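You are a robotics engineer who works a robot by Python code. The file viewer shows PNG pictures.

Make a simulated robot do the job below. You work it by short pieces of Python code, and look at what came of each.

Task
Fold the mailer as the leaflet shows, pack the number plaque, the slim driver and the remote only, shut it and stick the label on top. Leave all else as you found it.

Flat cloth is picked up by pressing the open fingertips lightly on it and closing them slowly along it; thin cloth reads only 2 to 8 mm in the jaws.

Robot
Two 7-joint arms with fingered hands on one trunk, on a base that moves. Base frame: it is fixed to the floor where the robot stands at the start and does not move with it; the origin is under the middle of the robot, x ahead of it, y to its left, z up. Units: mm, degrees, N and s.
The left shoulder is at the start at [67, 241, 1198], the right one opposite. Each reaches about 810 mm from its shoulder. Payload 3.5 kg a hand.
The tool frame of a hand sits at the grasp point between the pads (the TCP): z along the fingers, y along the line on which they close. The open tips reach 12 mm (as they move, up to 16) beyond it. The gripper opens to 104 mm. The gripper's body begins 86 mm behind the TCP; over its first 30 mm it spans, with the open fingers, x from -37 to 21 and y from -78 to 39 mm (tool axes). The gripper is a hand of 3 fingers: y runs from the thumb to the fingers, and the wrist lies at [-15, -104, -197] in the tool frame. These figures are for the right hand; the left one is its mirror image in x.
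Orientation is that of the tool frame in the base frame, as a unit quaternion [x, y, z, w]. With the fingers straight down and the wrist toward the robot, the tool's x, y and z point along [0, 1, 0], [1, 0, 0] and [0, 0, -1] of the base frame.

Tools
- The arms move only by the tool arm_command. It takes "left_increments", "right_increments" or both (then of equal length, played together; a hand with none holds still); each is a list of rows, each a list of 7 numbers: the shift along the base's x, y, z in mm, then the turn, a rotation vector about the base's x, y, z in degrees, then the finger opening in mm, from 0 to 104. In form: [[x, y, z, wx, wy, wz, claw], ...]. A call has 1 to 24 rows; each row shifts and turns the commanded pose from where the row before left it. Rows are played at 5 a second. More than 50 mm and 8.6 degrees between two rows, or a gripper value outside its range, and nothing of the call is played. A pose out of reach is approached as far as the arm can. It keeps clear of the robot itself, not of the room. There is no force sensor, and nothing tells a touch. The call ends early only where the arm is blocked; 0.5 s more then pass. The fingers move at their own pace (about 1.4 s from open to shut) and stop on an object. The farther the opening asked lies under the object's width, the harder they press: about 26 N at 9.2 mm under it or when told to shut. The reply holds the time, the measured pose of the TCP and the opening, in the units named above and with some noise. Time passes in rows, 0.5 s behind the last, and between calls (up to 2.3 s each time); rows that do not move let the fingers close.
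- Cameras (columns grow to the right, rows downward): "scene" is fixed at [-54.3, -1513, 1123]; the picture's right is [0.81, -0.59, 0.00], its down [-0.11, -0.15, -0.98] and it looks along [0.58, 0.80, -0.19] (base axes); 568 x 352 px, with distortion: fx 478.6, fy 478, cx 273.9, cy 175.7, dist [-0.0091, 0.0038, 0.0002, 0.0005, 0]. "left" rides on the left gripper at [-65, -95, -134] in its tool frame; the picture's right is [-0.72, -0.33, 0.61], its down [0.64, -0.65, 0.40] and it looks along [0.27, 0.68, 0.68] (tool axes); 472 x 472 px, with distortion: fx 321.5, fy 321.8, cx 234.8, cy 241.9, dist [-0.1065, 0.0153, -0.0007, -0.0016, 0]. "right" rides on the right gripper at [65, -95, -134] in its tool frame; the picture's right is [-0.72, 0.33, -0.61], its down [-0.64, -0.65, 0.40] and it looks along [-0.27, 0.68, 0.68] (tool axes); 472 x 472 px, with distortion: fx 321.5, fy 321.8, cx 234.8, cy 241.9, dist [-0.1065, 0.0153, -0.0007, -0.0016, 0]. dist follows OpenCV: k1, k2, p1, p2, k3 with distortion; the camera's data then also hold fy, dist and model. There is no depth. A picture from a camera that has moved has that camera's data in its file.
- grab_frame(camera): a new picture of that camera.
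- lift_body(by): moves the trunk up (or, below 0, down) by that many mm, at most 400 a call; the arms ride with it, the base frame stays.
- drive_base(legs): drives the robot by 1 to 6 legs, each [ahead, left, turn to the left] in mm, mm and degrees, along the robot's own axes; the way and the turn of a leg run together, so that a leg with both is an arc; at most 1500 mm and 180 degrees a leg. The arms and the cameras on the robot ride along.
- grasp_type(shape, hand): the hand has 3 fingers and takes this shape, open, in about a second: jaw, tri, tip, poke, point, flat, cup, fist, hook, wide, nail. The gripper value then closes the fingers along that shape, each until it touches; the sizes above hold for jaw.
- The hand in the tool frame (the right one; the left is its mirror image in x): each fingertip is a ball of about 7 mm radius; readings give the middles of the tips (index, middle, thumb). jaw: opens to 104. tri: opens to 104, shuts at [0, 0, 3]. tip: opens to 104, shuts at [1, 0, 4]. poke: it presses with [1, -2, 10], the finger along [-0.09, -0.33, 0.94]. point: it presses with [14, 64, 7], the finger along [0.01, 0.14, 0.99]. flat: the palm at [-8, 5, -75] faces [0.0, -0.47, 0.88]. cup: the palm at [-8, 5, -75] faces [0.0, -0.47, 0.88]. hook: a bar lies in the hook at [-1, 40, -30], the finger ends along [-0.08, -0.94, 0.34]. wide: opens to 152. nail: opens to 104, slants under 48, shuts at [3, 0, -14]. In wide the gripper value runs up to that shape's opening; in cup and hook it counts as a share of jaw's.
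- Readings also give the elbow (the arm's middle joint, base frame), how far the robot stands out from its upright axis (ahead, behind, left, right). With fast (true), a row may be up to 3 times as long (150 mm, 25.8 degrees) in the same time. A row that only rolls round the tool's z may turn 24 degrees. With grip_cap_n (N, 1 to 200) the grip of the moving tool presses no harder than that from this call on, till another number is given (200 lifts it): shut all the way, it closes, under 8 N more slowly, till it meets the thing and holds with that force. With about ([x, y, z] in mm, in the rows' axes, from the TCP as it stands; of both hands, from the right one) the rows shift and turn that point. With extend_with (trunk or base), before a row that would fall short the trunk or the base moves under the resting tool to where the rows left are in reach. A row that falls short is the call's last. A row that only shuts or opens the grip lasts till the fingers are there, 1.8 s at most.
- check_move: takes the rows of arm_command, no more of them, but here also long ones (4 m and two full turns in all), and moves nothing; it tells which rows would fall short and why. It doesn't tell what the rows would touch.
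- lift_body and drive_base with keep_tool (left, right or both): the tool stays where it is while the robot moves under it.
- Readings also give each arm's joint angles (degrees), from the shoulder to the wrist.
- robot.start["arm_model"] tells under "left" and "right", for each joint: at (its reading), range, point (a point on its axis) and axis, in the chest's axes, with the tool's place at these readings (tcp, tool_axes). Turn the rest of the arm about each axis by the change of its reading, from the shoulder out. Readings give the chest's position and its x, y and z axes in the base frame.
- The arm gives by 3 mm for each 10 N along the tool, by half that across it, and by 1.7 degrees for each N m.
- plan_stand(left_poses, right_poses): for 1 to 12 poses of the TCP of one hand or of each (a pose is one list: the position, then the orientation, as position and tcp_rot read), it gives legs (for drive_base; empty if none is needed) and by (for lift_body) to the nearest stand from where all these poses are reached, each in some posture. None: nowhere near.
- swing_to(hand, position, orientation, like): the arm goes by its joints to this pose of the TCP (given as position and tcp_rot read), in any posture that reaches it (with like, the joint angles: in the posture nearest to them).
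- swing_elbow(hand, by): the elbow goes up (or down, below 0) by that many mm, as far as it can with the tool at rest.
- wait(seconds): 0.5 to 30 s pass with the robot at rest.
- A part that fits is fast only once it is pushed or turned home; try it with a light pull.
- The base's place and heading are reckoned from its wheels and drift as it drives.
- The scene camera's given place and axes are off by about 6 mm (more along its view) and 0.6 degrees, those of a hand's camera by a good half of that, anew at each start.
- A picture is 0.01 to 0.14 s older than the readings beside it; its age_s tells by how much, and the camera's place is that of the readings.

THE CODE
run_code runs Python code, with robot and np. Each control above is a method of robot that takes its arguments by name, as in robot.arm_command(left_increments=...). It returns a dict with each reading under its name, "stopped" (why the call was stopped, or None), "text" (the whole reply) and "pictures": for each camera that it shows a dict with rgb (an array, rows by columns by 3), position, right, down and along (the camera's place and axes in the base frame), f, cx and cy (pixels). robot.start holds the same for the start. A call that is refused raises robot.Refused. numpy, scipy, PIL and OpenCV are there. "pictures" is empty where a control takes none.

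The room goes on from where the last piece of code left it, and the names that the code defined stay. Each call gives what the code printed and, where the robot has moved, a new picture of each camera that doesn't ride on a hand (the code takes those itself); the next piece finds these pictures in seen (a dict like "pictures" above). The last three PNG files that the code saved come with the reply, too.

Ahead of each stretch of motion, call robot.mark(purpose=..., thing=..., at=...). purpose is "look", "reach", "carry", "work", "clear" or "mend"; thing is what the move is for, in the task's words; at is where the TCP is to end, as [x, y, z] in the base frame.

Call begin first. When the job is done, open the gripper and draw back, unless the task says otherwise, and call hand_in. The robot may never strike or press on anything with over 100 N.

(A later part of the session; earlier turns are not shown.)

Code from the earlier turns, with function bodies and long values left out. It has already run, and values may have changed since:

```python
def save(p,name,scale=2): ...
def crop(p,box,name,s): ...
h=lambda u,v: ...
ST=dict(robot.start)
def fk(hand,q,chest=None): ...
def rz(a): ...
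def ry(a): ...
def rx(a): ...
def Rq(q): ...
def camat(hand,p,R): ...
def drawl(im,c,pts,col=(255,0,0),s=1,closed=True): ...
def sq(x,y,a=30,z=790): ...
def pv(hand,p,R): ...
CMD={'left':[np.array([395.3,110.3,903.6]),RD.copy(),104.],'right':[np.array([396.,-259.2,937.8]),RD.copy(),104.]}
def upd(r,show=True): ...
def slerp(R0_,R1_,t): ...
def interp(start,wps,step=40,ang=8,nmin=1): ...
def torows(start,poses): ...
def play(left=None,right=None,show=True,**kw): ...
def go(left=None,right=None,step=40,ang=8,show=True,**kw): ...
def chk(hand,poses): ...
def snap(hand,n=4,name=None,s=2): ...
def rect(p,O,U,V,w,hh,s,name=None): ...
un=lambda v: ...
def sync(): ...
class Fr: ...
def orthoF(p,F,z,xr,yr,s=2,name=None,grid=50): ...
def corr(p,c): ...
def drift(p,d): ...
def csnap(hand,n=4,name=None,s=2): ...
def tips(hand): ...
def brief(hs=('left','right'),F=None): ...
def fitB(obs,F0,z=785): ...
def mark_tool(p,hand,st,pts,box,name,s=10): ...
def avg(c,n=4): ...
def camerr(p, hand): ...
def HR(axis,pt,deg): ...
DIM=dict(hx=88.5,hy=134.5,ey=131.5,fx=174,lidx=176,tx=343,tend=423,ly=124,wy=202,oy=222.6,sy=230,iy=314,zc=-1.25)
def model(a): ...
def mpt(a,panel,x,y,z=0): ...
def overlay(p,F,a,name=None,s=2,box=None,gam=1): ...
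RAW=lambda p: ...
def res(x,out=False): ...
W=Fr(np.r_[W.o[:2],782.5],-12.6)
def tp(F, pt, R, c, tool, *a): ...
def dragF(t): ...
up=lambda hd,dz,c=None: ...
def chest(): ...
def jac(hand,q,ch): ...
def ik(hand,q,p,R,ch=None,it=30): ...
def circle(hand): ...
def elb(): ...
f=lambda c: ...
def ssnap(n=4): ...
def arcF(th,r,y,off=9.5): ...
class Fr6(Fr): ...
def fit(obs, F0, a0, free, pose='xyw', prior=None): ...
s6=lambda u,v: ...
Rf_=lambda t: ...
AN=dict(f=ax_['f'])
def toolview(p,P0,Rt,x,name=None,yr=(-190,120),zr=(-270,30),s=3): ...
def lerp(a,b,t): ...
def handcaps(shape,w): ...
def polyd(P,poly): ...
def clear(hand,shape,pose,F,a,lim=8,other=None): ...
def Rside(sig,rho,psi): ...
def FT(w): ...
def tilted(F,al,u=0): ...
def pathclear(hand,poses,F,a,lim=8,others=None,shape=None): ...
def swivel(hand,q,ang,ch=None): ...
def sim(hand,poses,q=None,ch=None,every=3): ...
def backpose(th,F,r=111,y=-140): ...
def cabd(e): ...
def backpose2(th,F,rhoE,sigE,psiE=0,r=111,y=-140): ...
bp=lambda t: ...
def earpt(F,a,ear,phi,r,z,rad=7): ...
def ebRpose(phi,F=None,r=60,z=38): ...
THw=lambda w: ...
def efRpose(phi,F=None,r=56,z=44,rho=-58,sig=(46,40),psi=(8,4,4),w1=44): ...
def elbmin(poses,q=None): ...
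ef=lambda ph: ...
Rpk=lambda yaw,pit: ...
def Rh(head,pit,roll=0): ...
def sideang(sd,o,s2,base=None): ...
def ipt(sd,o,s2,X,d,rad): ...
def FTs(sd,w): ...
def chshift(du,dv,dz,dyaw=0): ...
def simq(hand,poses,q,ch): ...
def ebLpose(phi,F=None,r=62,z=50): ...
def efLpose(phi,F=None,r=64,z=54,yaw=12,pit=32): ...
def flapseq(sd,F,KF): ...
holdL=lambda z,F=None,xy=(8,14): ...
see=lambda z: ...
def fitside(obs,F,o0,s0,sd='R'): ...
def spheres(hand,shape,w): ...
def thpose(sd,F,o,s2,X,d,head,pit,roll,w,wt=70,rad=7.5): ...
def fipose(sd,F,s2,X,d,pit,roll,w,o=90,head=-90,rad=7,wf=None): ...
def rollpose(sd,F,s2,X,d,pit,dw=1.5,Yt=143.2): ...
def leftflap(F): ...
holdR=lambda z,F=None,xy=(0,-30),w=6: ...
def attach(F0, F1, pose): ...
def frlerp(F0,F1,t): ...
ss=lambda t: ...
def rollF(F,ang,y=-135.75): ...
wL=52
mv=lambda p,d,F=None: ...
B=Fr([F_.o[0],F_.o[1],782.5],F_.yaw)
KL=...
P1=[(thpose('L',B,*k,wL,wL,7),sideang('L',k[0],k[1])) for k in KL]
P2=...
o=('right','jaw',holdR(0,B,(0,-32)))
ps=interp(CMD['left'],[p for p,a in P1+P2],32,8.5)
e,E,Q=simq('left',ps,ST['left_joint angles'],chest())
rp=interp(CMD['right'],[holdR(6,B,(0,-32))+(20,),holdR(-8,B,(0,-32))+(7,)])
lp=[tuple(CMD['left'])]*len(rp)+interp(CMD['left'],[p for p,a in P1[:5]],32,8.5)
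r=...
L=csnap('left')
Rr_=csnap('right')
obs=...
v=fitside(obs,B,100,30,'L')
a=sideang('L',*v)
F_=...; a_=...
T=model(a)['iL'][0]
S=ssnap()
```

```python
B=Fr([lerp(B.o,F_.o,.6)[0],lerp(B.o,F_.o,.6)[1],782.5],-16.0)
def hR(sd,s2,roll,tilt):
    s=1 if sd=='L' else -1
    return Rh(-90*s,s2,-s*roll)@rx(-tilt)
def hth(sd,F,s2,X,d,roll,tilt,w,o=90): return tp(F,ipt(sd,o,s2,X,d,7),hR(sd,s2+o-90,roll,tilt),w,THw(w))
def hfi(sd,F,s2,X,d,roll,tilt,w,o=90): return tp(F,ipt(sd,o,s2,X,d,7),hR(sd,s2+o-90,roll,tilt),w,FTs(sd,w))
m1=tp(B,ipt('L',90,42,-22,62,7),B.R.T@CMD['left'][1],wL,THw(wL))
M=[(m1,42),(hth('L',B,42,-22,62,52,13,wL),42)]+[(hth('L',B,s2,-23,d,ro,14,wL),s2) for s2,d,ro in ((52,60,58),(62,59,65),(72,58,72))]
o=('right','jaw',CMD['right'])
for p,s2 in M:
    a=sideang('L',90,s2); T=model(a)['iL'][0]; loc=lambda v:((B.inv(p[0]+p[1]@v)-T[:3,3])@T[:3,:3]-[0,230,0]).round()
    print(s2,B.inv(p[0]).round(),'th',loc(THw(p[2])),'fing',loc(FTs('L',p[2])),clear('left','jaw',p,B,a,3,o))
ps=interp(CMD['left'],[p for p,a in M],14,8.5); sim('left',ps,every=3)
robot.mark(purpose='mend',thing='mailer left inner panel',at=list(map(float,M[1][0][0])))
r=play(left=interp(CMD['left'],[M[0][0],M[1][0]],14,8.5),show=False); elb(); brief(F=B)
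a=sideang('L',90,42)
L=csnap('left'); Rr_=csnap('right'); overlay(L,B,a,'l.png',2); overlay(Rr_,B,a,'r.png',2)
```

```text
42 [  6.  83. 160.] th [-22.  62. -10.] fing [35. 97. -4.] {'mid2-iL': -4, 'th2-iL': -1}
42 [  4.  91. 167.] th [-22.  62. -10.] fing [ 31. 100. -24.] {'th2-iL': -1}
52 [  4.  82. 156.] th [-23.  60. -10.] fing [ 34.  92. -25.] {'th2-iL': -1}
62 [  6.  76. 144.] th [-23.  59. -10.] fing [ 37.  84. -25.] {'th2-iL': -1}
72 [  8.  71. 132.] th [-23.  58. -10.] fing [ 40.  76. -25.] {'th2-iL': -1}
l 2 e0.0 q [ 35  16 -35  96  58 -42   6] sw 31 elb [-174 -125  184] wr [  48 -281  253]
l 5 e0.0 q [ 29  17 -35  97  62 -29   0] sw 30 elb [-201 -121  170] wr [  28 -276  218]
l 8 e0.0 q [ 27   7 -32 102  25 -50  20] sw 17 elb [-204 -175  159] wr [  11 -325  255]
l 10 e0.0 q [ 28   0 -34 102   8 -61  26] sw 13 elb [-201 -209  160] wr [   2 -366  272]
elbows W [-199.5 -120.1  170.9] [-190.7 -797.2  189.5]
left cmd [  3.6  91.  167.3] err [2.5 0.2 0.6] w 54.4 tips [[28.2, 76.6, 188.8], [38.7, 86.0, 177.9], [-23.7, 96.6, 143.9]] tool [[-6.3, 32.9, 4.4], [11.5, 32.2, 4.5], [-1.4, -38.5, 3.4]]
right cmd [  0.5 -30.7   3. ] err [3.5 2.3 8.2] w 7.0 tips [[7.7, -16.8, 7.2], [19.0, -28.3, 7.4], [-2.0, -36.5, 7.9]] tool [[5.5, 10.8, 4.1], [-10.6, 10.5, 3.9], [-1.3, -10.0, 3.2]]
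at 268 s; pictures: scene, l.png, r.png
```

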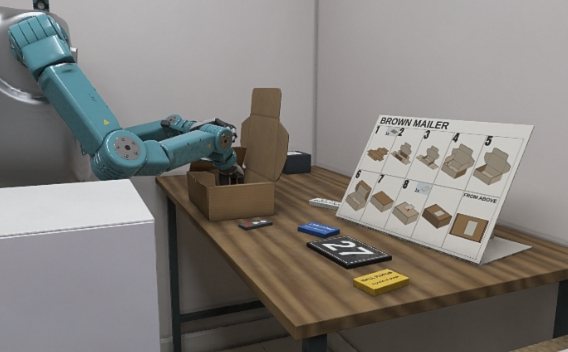

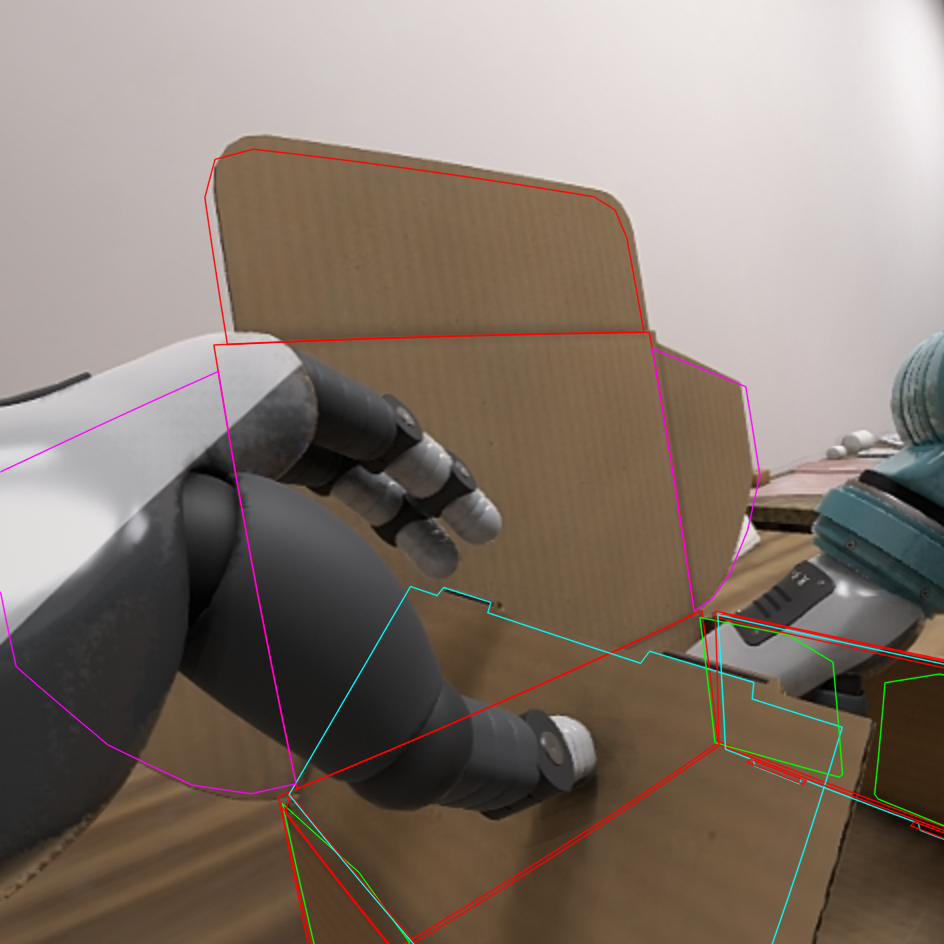

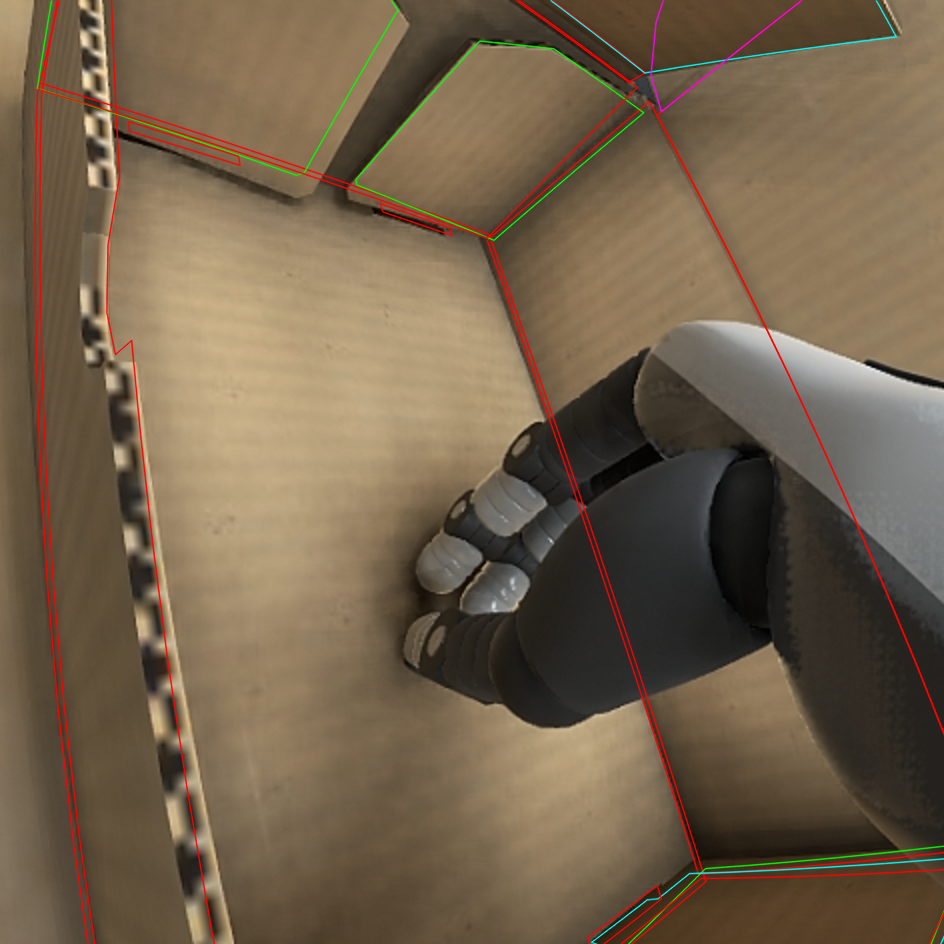

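```python
robot.mark(purpose='work',thing='mailer left inner panel',at=list(map(float,M[-1][0][0])))
r=play(left=interp(CMD['left'],[p for p,a in M[2:]],14,8.5),show=False); elb(); brief(F=B)
a=sideang('L',90,72)
L=csnap('left'); Rr_=csnap('right'); overlay(L,B,a,'l.png',2); overlay(Rr_,B,a,'r.png',2)
```

```text
elbows W [-174.1 -174.9  174.1] [-190.7 -797.2  189.5]
left cmd [  7.7  71.5 132.3] err [1.  0.3 1.2] w 50.9 tips [[38.1, 57.6, 142.0], [43.0, 73.8, 136.5], [-21.4, 78.0, 120.4]] tool [[-6.3, 32.9, 4.4], [11.5, 32.2, 4.5], [0.1, -33.3, 2.6]]
right cmd [  0.5 -30.7   3. ] err [4.1 0.3 9.6] w 5.5 tips [[8.5, -17.9, 8.6], [19.6, -30.4, 8.8], [-2.7, -38.6, 9.1]] tool [[6.1, 11.6, 4.1], [-10.6, 10.5, 3.9], [-0.5, -11.0, 3.4]]
at 270 s; pictures: scene, l.png, r.png
```

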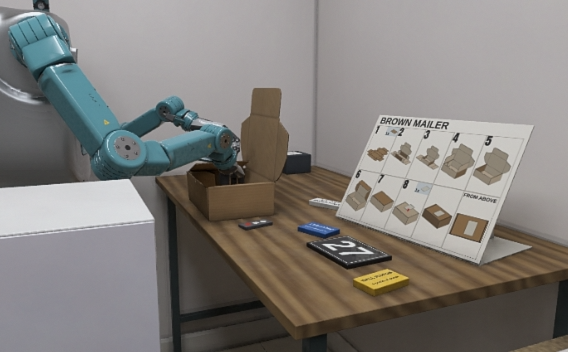

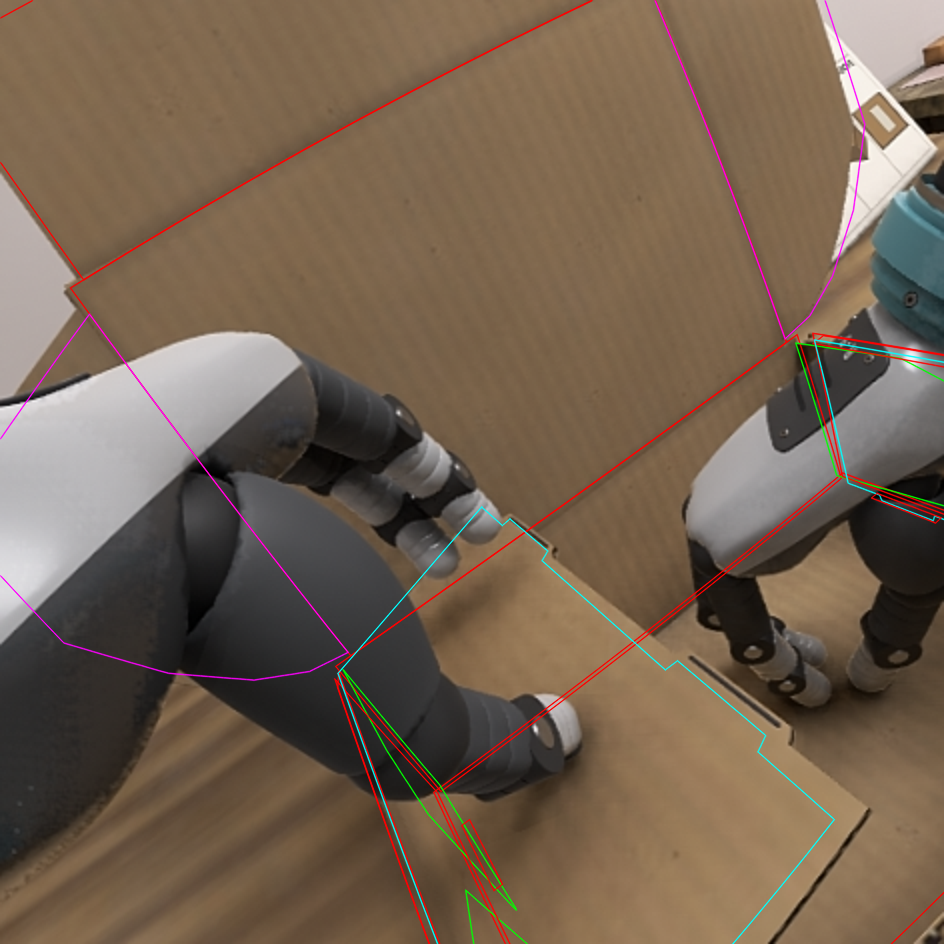

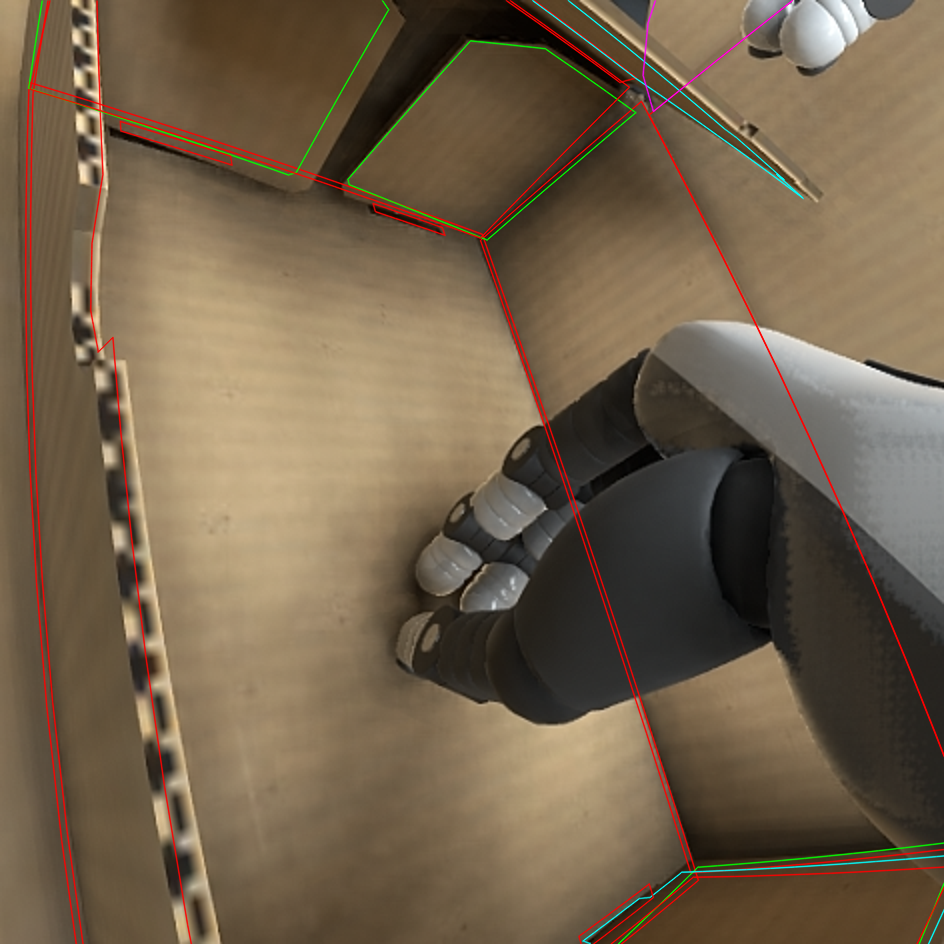

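```python
obs=[(L,'iL',(-80,316,-2.5),h(866,808)),(L,'iL',(-60,320,-2.5),h(791,727)),(L,'iL',(-28.5,320,-2.5),h(689,649)),(L,'iL',(28.5,320,-2.5),h(556,548)),(L,'iL',((-80,316,-2.5),(-83,230,-2.5)),h(770,935)),
     (Rr_,'iL',(80,316,-1.2),h(819,199)),(Rr_,'sfL',(-63.5,127.4),h(109,130)),(Rr_,'sbL',(28.5,127.4),h(372,209)),(Rr_,'sbL',(63.5,127.4),h(441,232)),(Rr_,'base',((87.3,-120),(87.3,120)),h(680,830)),(Rr_,'f',(-174,-11.5,0),h(125,360))]
F_,a_=fit(obs,B,sideang('L',90,70),['oL','s2L','f'],pose='xyw')
B=Fr([F_.o[0],F_.o[1],782.5],F_.yaw); T=model(a_)['iL'][0]; print((B.inv(tips('left'))-T[:3,3])@T[:3,:3]-[0,230,0])
overlay(L,B,a_,'l.png',2)
```

```text
W [ 117.1 -555.8    0. ] yaw -15.7 pitch 0.0 roll 0.0 {'oL': 91.2, 's2L': 35.7, 'f': 90.1} 
 res [-1.2  1.6  0.  -1.4 -1.1 -3.3  4.2 -0.8 -1.3 -5.9  0.7 -0.8 -1.1 -2.6 -0.2 -1.7  0.1  1.9 -0.1  0.5]
[[ 41.5  80.4 -26.9]
 [ 46.5  63.3 -26.6]
 [-17.9  54.  -12.7]]
at 270 s; pictures: l.png
```

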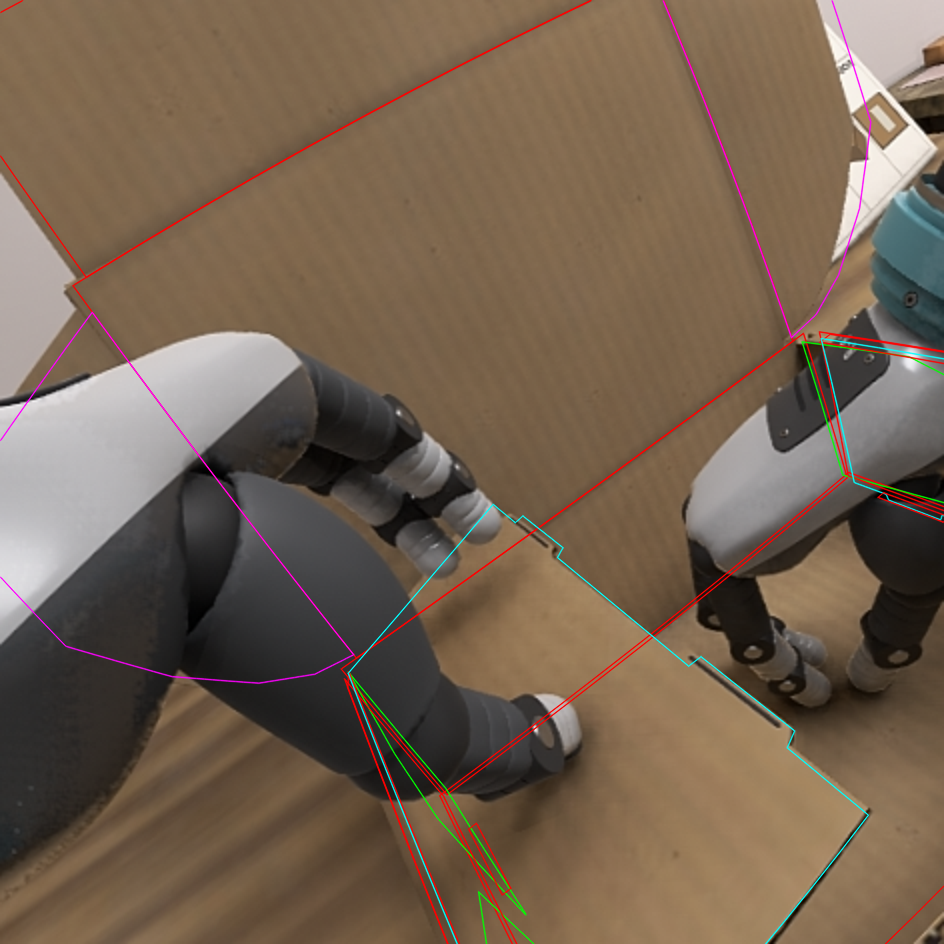

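```python
AN.update(f=89)
K=[(74,44,70,75,7,wL),(78,44,69,76,0,wL),(84,43,68,73,-5,wL),(89,42,67,66,-7,wL),(91,42,67,58,-7,wL),(92,41,67,50,-7,wL),(92,41,67,42,-7,58),(92,40,67,34,-7,64),(92,40,67,26,-7,70),(92,40,67,18,-6,76),(93,40,67,10,-5,82),(93,40,67,3,-2,82),(94,40,67,0,5,82),(96,40,67,0,12,82),(99,40,67,0,19,82)]
ps=[hfi('L',B,*k) for k in K]
o=('right','jaw',CMD['right'])
for k,p in zip(K,ps): print(k[0],B.inv(p[0]+p[1]@THw(p[2])).round(),clear('left','jaw',p,B,sideang('L',90,k[0]),4,o))
ps=interp(CMD['left'],ps,30,8.55); print(len(ps)); e,E,Q=simq('left',ps,ST['left_joint angles'],chest()); print(e[:,1].round(),E.max())
r=play(left=ps,show=False); elb(); brief(F=B)
a=sideang('L',90,99)
L=csnap('left'); Rr_=csnap('right'); overlay(L,B,a,'l.png',2); overlay(Rr_,B,a,'r.png',2)
```

```text
74 [-21.  77. 109.] {'th2-iL': -8, 'ix2-iL': 1, 'mid2-iL': 1}
78 [-22.  78. 113.] {'th2-iL': 0, 'ix2-iL': 1, 'mid2-iL': 1}
84 [-22.  80. 112.] {'mid2-iL': 1, 'ix2-iL': 1}
89 [-20.  87. 110.] {'mid2-iL': 1, 'ix2-iL': 1}
91 [-16.  95. 108.] {'mid2-iL': 1, 'ix2-iL': 1}
92 [-12. 102. 108.] {'ix2-iL': 1, 'mid2-iL': 1}
92 [ -9. 114. 109.] {'mid2-iL': 1, 'ix2-iL': 1}
92 [ -6. 125. 110.] {'ix2-iL': 1, 'mid2-iL': 1}
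92 [  1. 136. 111.] {'mid2-iL': 1, 'ix2-iL': 1}
92 [ 10. 147. 111.] {'ix2-iL': 1, 'mid2-iL': 1}
93 [ 21. 156. 111.] {'ix2-iL': 1, 'mid2-iL': 1}
93 [ 32. 158. 106.] {'mid2-iL': 1, 'ix2-iL': 1}
94 [ 38. 159.  94.] {'ix2-iL': 1, 'mid2-iL': 1}
96 [ 37. 158.  83.] {'ix2-iL': 1, 'mid2-iL': 1}
99 [ 37. 157.  73.] {'ix2-iL': 1, 'mid2-iL': 1}
18
[-190. -198. -207. -213. -221. -223. -225. -221. -217. -210. -205. -204. -203. -209. -214. -211. -206. -204.] 0.028177439531077653
elbows W [ -72.7 -203.3  274.7] [-192.8 -794.3  190. ]
left cmd [ 37.5 109.3  84.4] err [ 0.1 -0.8  0.9] w 84.4 tips [[31.4, 60.7, 90.0], [49.2, 58.6, 90.3], [38.3, 156.0, 73.7]] tool [[-6.3, 47.8, 3.8], [11.5, 50.0, 3.8], [0.8, -48.8, 3.1]]
right cmd [  3.4 -28.4   3. ] err [ 3.8  0.3 10.7] w 6.5 tips [[11.0, -15.7, 9.6], [22.5, -28.7, 10.2], [-0.1, -36.3, 10.2]] tool [[6.1, 11.4, 4.2], [-11.2, 10.4, 3.6], [-0.5, -11.0, 3.4]]
at 274 s; pictures: scene, l.png, r.png
```

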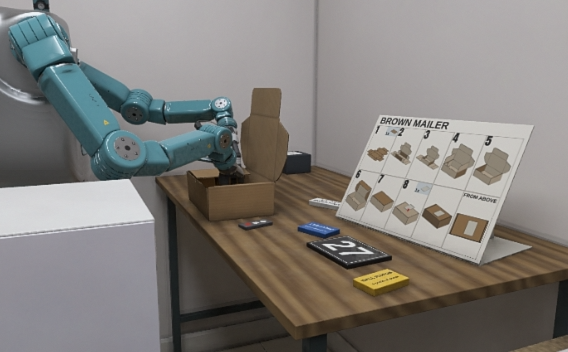

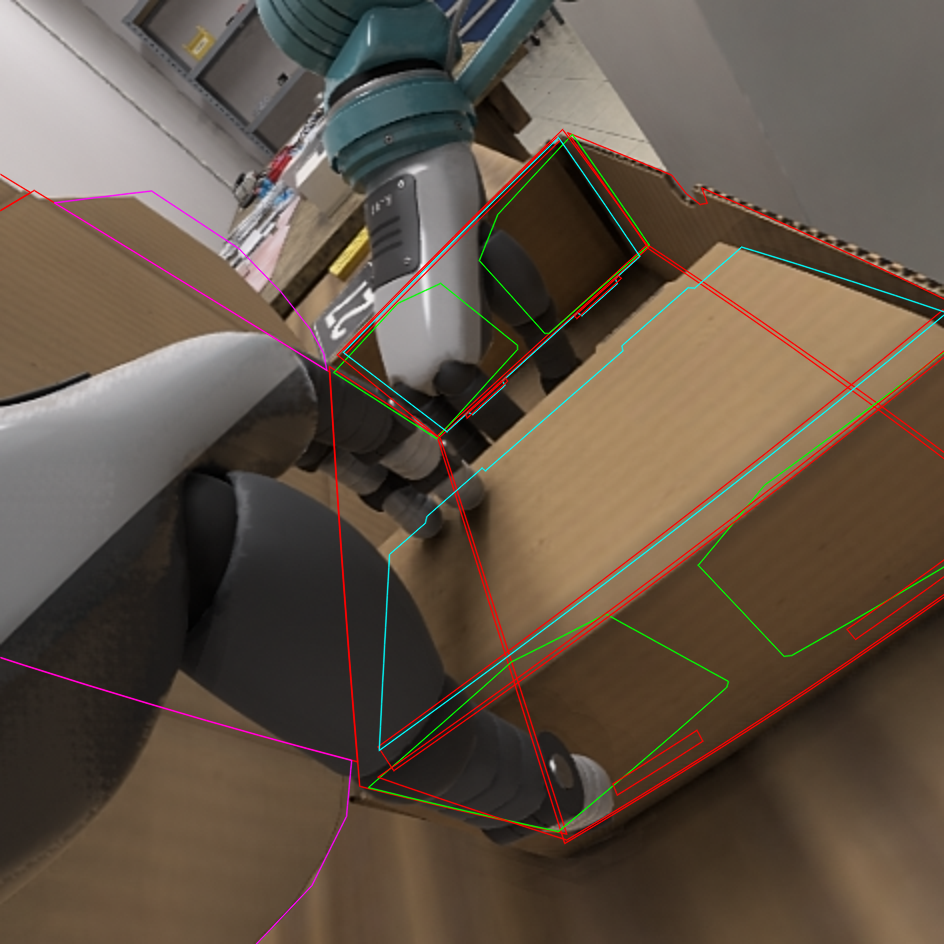

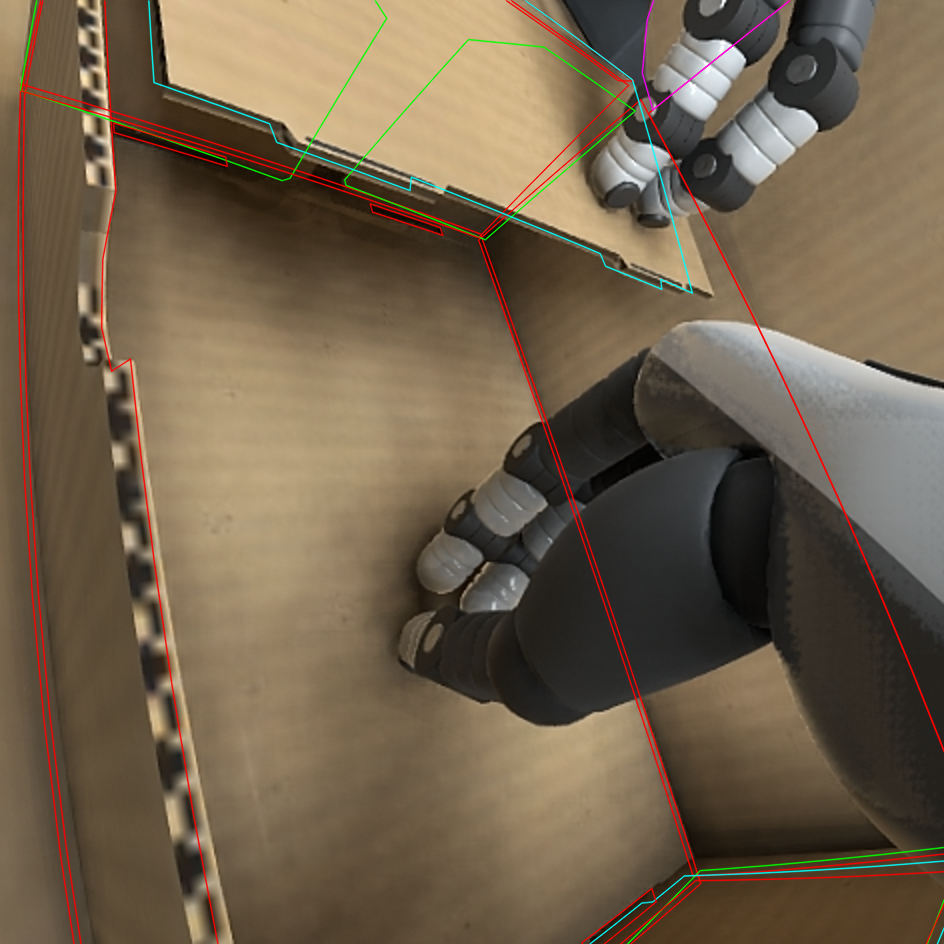

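```python
K3=[(103,66,80,0),(112,66,80,0),(122,66,81,0),(132,66,82,0),(142,66,84,0),(151,66,86,0),(159,66,88,1),(166,66,89,3),(172,66,90,5),(177,66,90,6),(180,66,90,6)]
dws=[3,1.5,1.5,1,0,-1,-2,-4,-7,-12,-12]
ps=[mv(rollpose('L',B,s2,40,d,pit,dw,142.5),[0,0,dz]) for (s2,d,pit,dz),dw in zip(K3,dws)]
print([(B.inv(p[0]).round().tolist(),round(p[2],1)) for p in ps])
r=play(left=ps+[ps[-1]]*3,show=False); elb(); brief(F=B)
```

```text
[([37.0, 103.0, 81.0], np.float64(69.2)), ([38.0, 103.0, 71.0], np.float64(66.1)), ([38.0, 105.0, 60.0], np.float64(62.2)), ([38.0, 108.0, 50.0], np.float64(56.0)), ([38.0, 111.0, 43.0], np.float64(47.5)), ([37.0, 115.0, 37.0], np.float64(38.5)), ([37.0, 119.0, 33.0], np.float64(29.7)), ([38.0, 122.0, 32.0], np.float64(20.3)), ([38.0, 126.0, 32.0], np.float64(10.7)), ([38.0, 128.0, 31.0], np.float64(0.1)), ([37.0, 130.0, 30.0], 0)]
elbows W [ -71.9 -221.5  279.1] [-196.2 -798.7  190.1]
left cmd [ 37.5 130.2  30.4] err [ 0.7 -3.6  0.5] w 26.5 tips [[31.5, 104.8, 26.7], [48.5, 104.9, 27.0], [37.5, 143.2, 28.6]] tool [[-6.7, 21.8, 4.2], [10.3, 21.7, 3.9], [-0.8, -16.6, 2.3]]
right cmd [  3.4 -28.4   3. ] err [ 3.8  0.8 10.6] w 6.4 tips [[10.3, -16.6, 10.3], [22.5, -28.1, 10.1], [-0.5, -34.1, 10.2]] tool [[5.6, 10.0, 3.4], [-11.2, 10.4, 3.6], [0.9, -10.1, 3.3]]
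at 277 s; pictures: scene
```

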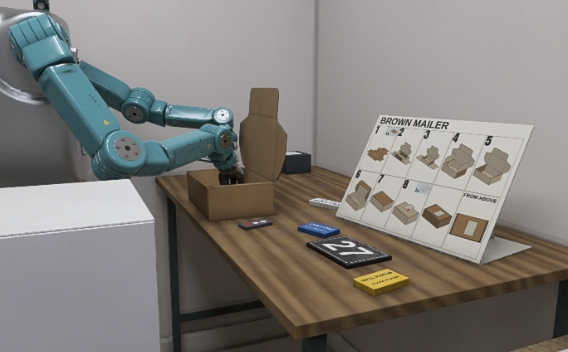

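```python
r=robot.wait(seconds=0.5); upd(r,False); brief(F=B)
Rr_=csnap('right',1); L=csnap('left',1); a=sideang('L',90,180); overlay(L,B,a,'l.png',2); overlay(Rr_,B,a,'r.png',2)
```

```text
left cmd [ 37.5 130.2  30.4] err [ 0.7 -3.6  0.5] w 25.8 tips [[31.7, 105.6, 26.6], [49.8, 105.7, 27.2], [37.4, 141.7, 30.3]] tool [[-6.5, 21.0, 4.3], [11.6, 20.9, 3.7], [-0.9, -15.1, 0.6]]
right cmd [  3.4 -28.4   3. ] err [3.3 1.2 9.3] w 7.1 tips [[8.9, -16.9, 8.2], [22.1, -27.7, 8.8], [-1.8, -34.1, 9.0]] tool [[5.8, 8.8, 4.2], [-11.2, 10.4, 3.6], [1.2, -10.9, 3.2]]
at 279 s; pictures: scene, l.png, r.png
```

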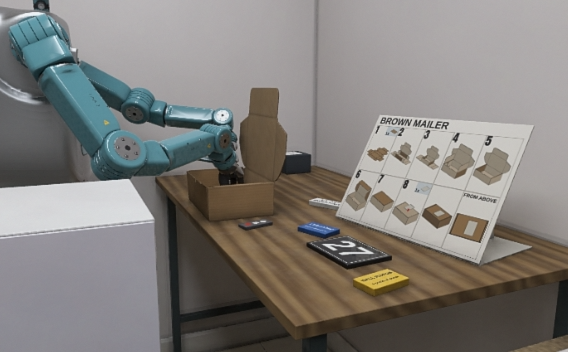

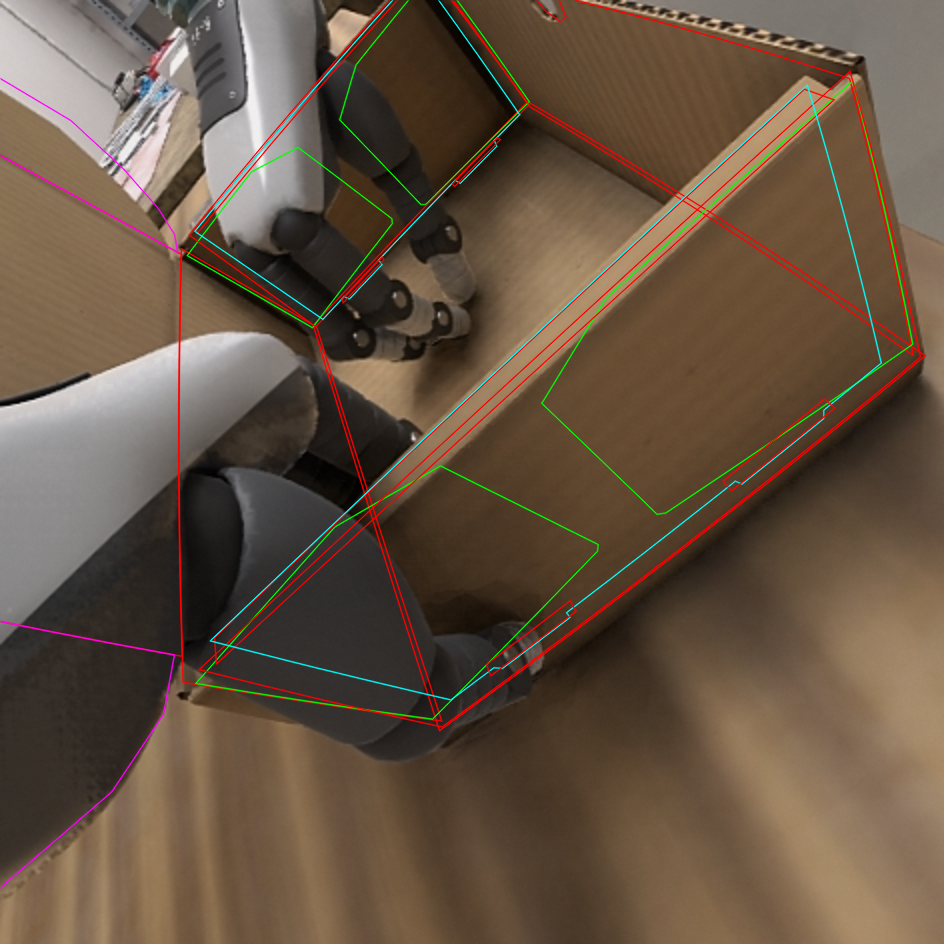

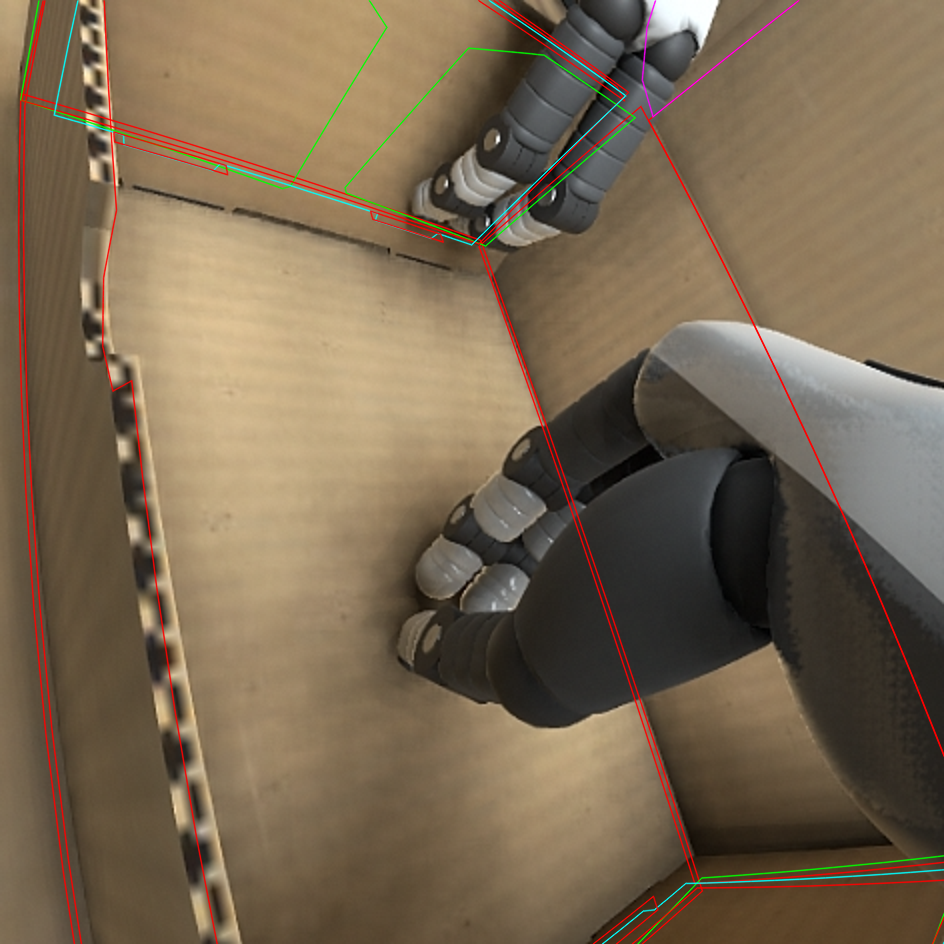

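```python
p0=tuple(CMD['left'])
r=play(left=[mv(p0,d) for d in ([0,0,2.5],[0,1,5],[0,1,5],[0,1,5],[0,1,5],[0,1,5])],show=False); brief(F=B)
Rr_=csnap('right',1); a=sideang('L',90,180); overlay(Rr_,B,a,'r.png',2)
```

```text
left cmd [ 37.5 131.2  35.4] err [ 0.  -0.6 -3.4] w 10.5 tips [[33.5, 120.1, 28.3], [47.6, 119.3, 28.8], [37.5, 138.8, 31.0]] tool [[-4.0, 10.5, 3.7], [10.1, 11.3, 3.2], [0.0, -8.2, 1.0]]
right cmd [  3.4 -28.4   3. ] err [ 3.3  1.5 10.8] w 7.0 tips [[9.9, -15.7, 10.1], [22.0, -27.4, 10.3], [-1.7, -34.9, 10.7]] tool [[5.7, 10.2, 3.8], [-11.2, 10.4, 3.6], [0.3, -11.6, 3.0]]
at 280 s; pictures: scene, r.png
```

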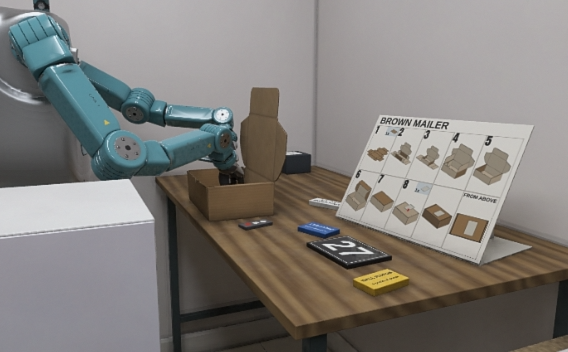

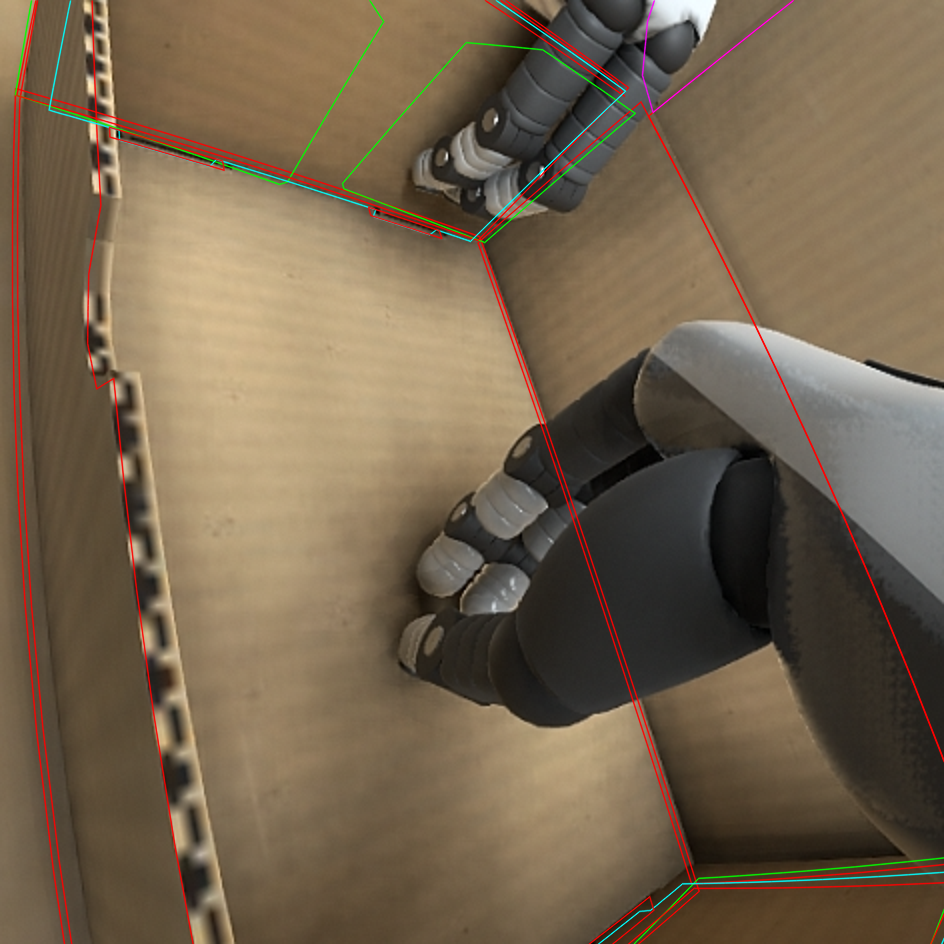

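```python
p0=tuple(CMD['left'])
r=play(left=[mv(p0,d) for d in ([0,0,-5],[0,0,-9],[0,0,-12],[0,0,-12])],show=False); brief(('left',),B)
Rr_=csnap('right',2); crop(Rr_,(40,20,290,160),'c0.png',4)
p1=mv(p0,[0,0,-6])
robot.mark(purpose='clear',thing='mailer left wall',at=list(map(float,mv(p0,[0,0,90])[0])))
r=play(left=[p1,(p1[0],p1[1],34),(p1[0],p1[1],34)],show=False); brief(('left',),B)
Rr_=csnap('right',3); crop(Rr_,(40,20,290,160),'c1.png',4); L=csnap('left',2); save(L,'l.png')
```

```text
left cmd [ 37.5 131.2  23.4] err [1.9 0.1 7.6] w 10.6 tips [[35.4, 120.8, 27.3], [49.4, 121.5, 29.6], [39.4, 139.5, 30.0]] tool [[-4.0, 10.5, 3.7], [10.0, 9.8, 1.5], [0.0, -8.2, 1.0]]
left cmd [ 37.5 131.2  29.4] err [ 1.7 -0.2  0.4] w 33.3 tips [[33.9, 107.7, 26.3], [49.7, 107.1, 26.0], [39.1, 155.8, 25.9]] tool [[-5.3, 23.2, 3.4], [10.5, 23.8, 3.7], [-0.1, -24.9, 3.8]]
at 283 s; pictures: scene, c0.png, c1.png, l.png
```

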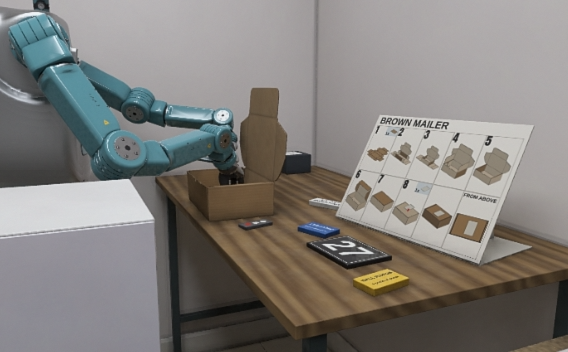

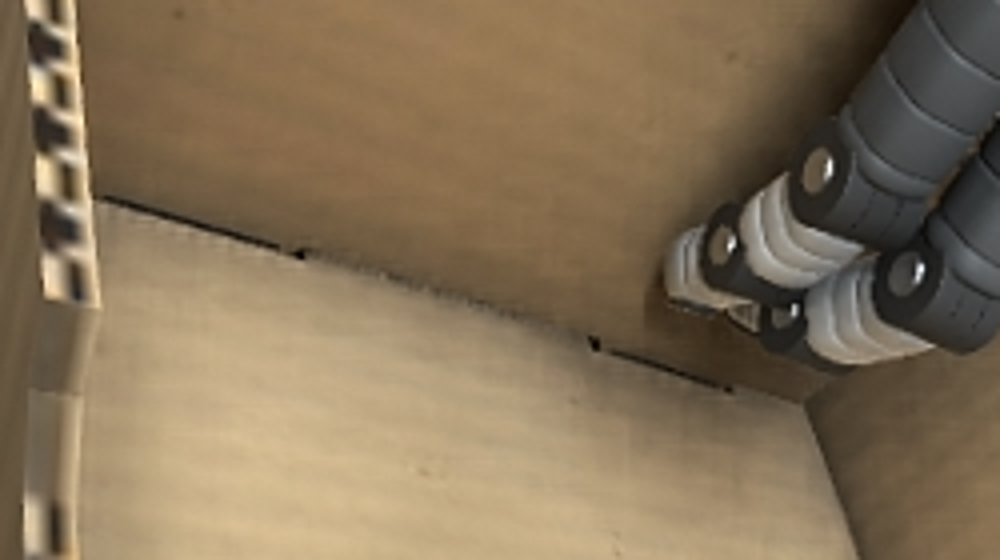

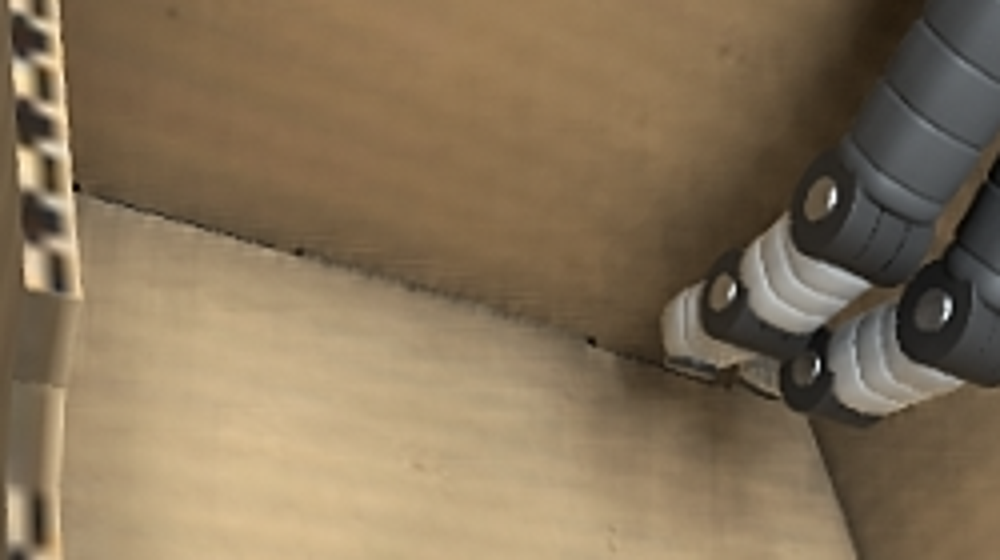

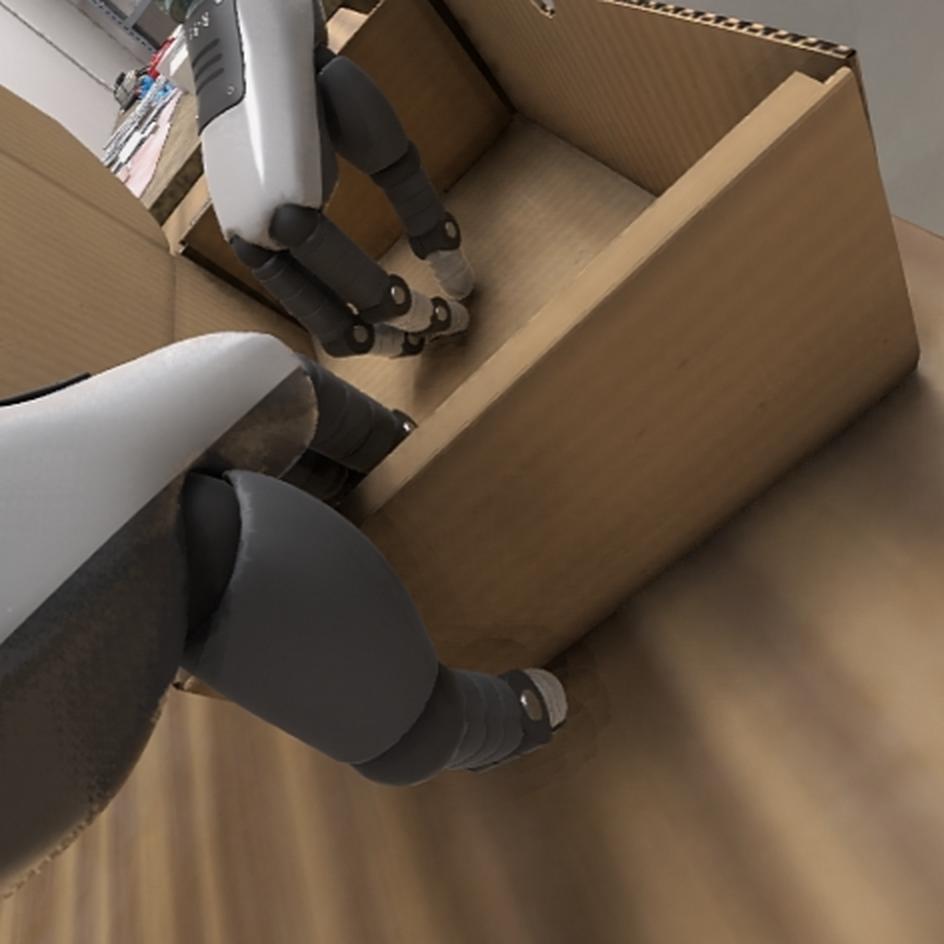

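```python
AN.update(oL=90,s1L=90,s2L=90,ebL=90,efL=90)
DIM.update(oy=224,sy=231.4,iy=318)
S=ssnap(6); Rr_=csnap('right',2); L=csnap('left',2)
overlay(S,B,AN,'s.png',6,box=(170,75,310,230)); overlay(L,B,AN,'l.png',2); overlay(Rr_,B,AN,'r.png',2)
print(AN)
```

```text
{'f': 89, 'b': np.float64(84.17533308673414), 'lid': -1, 'wR': 6, 'ebR': 90, 'efR': 90, 'ebL': 90, 'efL': 90, 'oR': 90, 's1R': 90, 's2R': 90, 'oL': 90, 's1L': 90, 's2L': 90}
at 283 s; pictures: s.png, l.png, r.png
```

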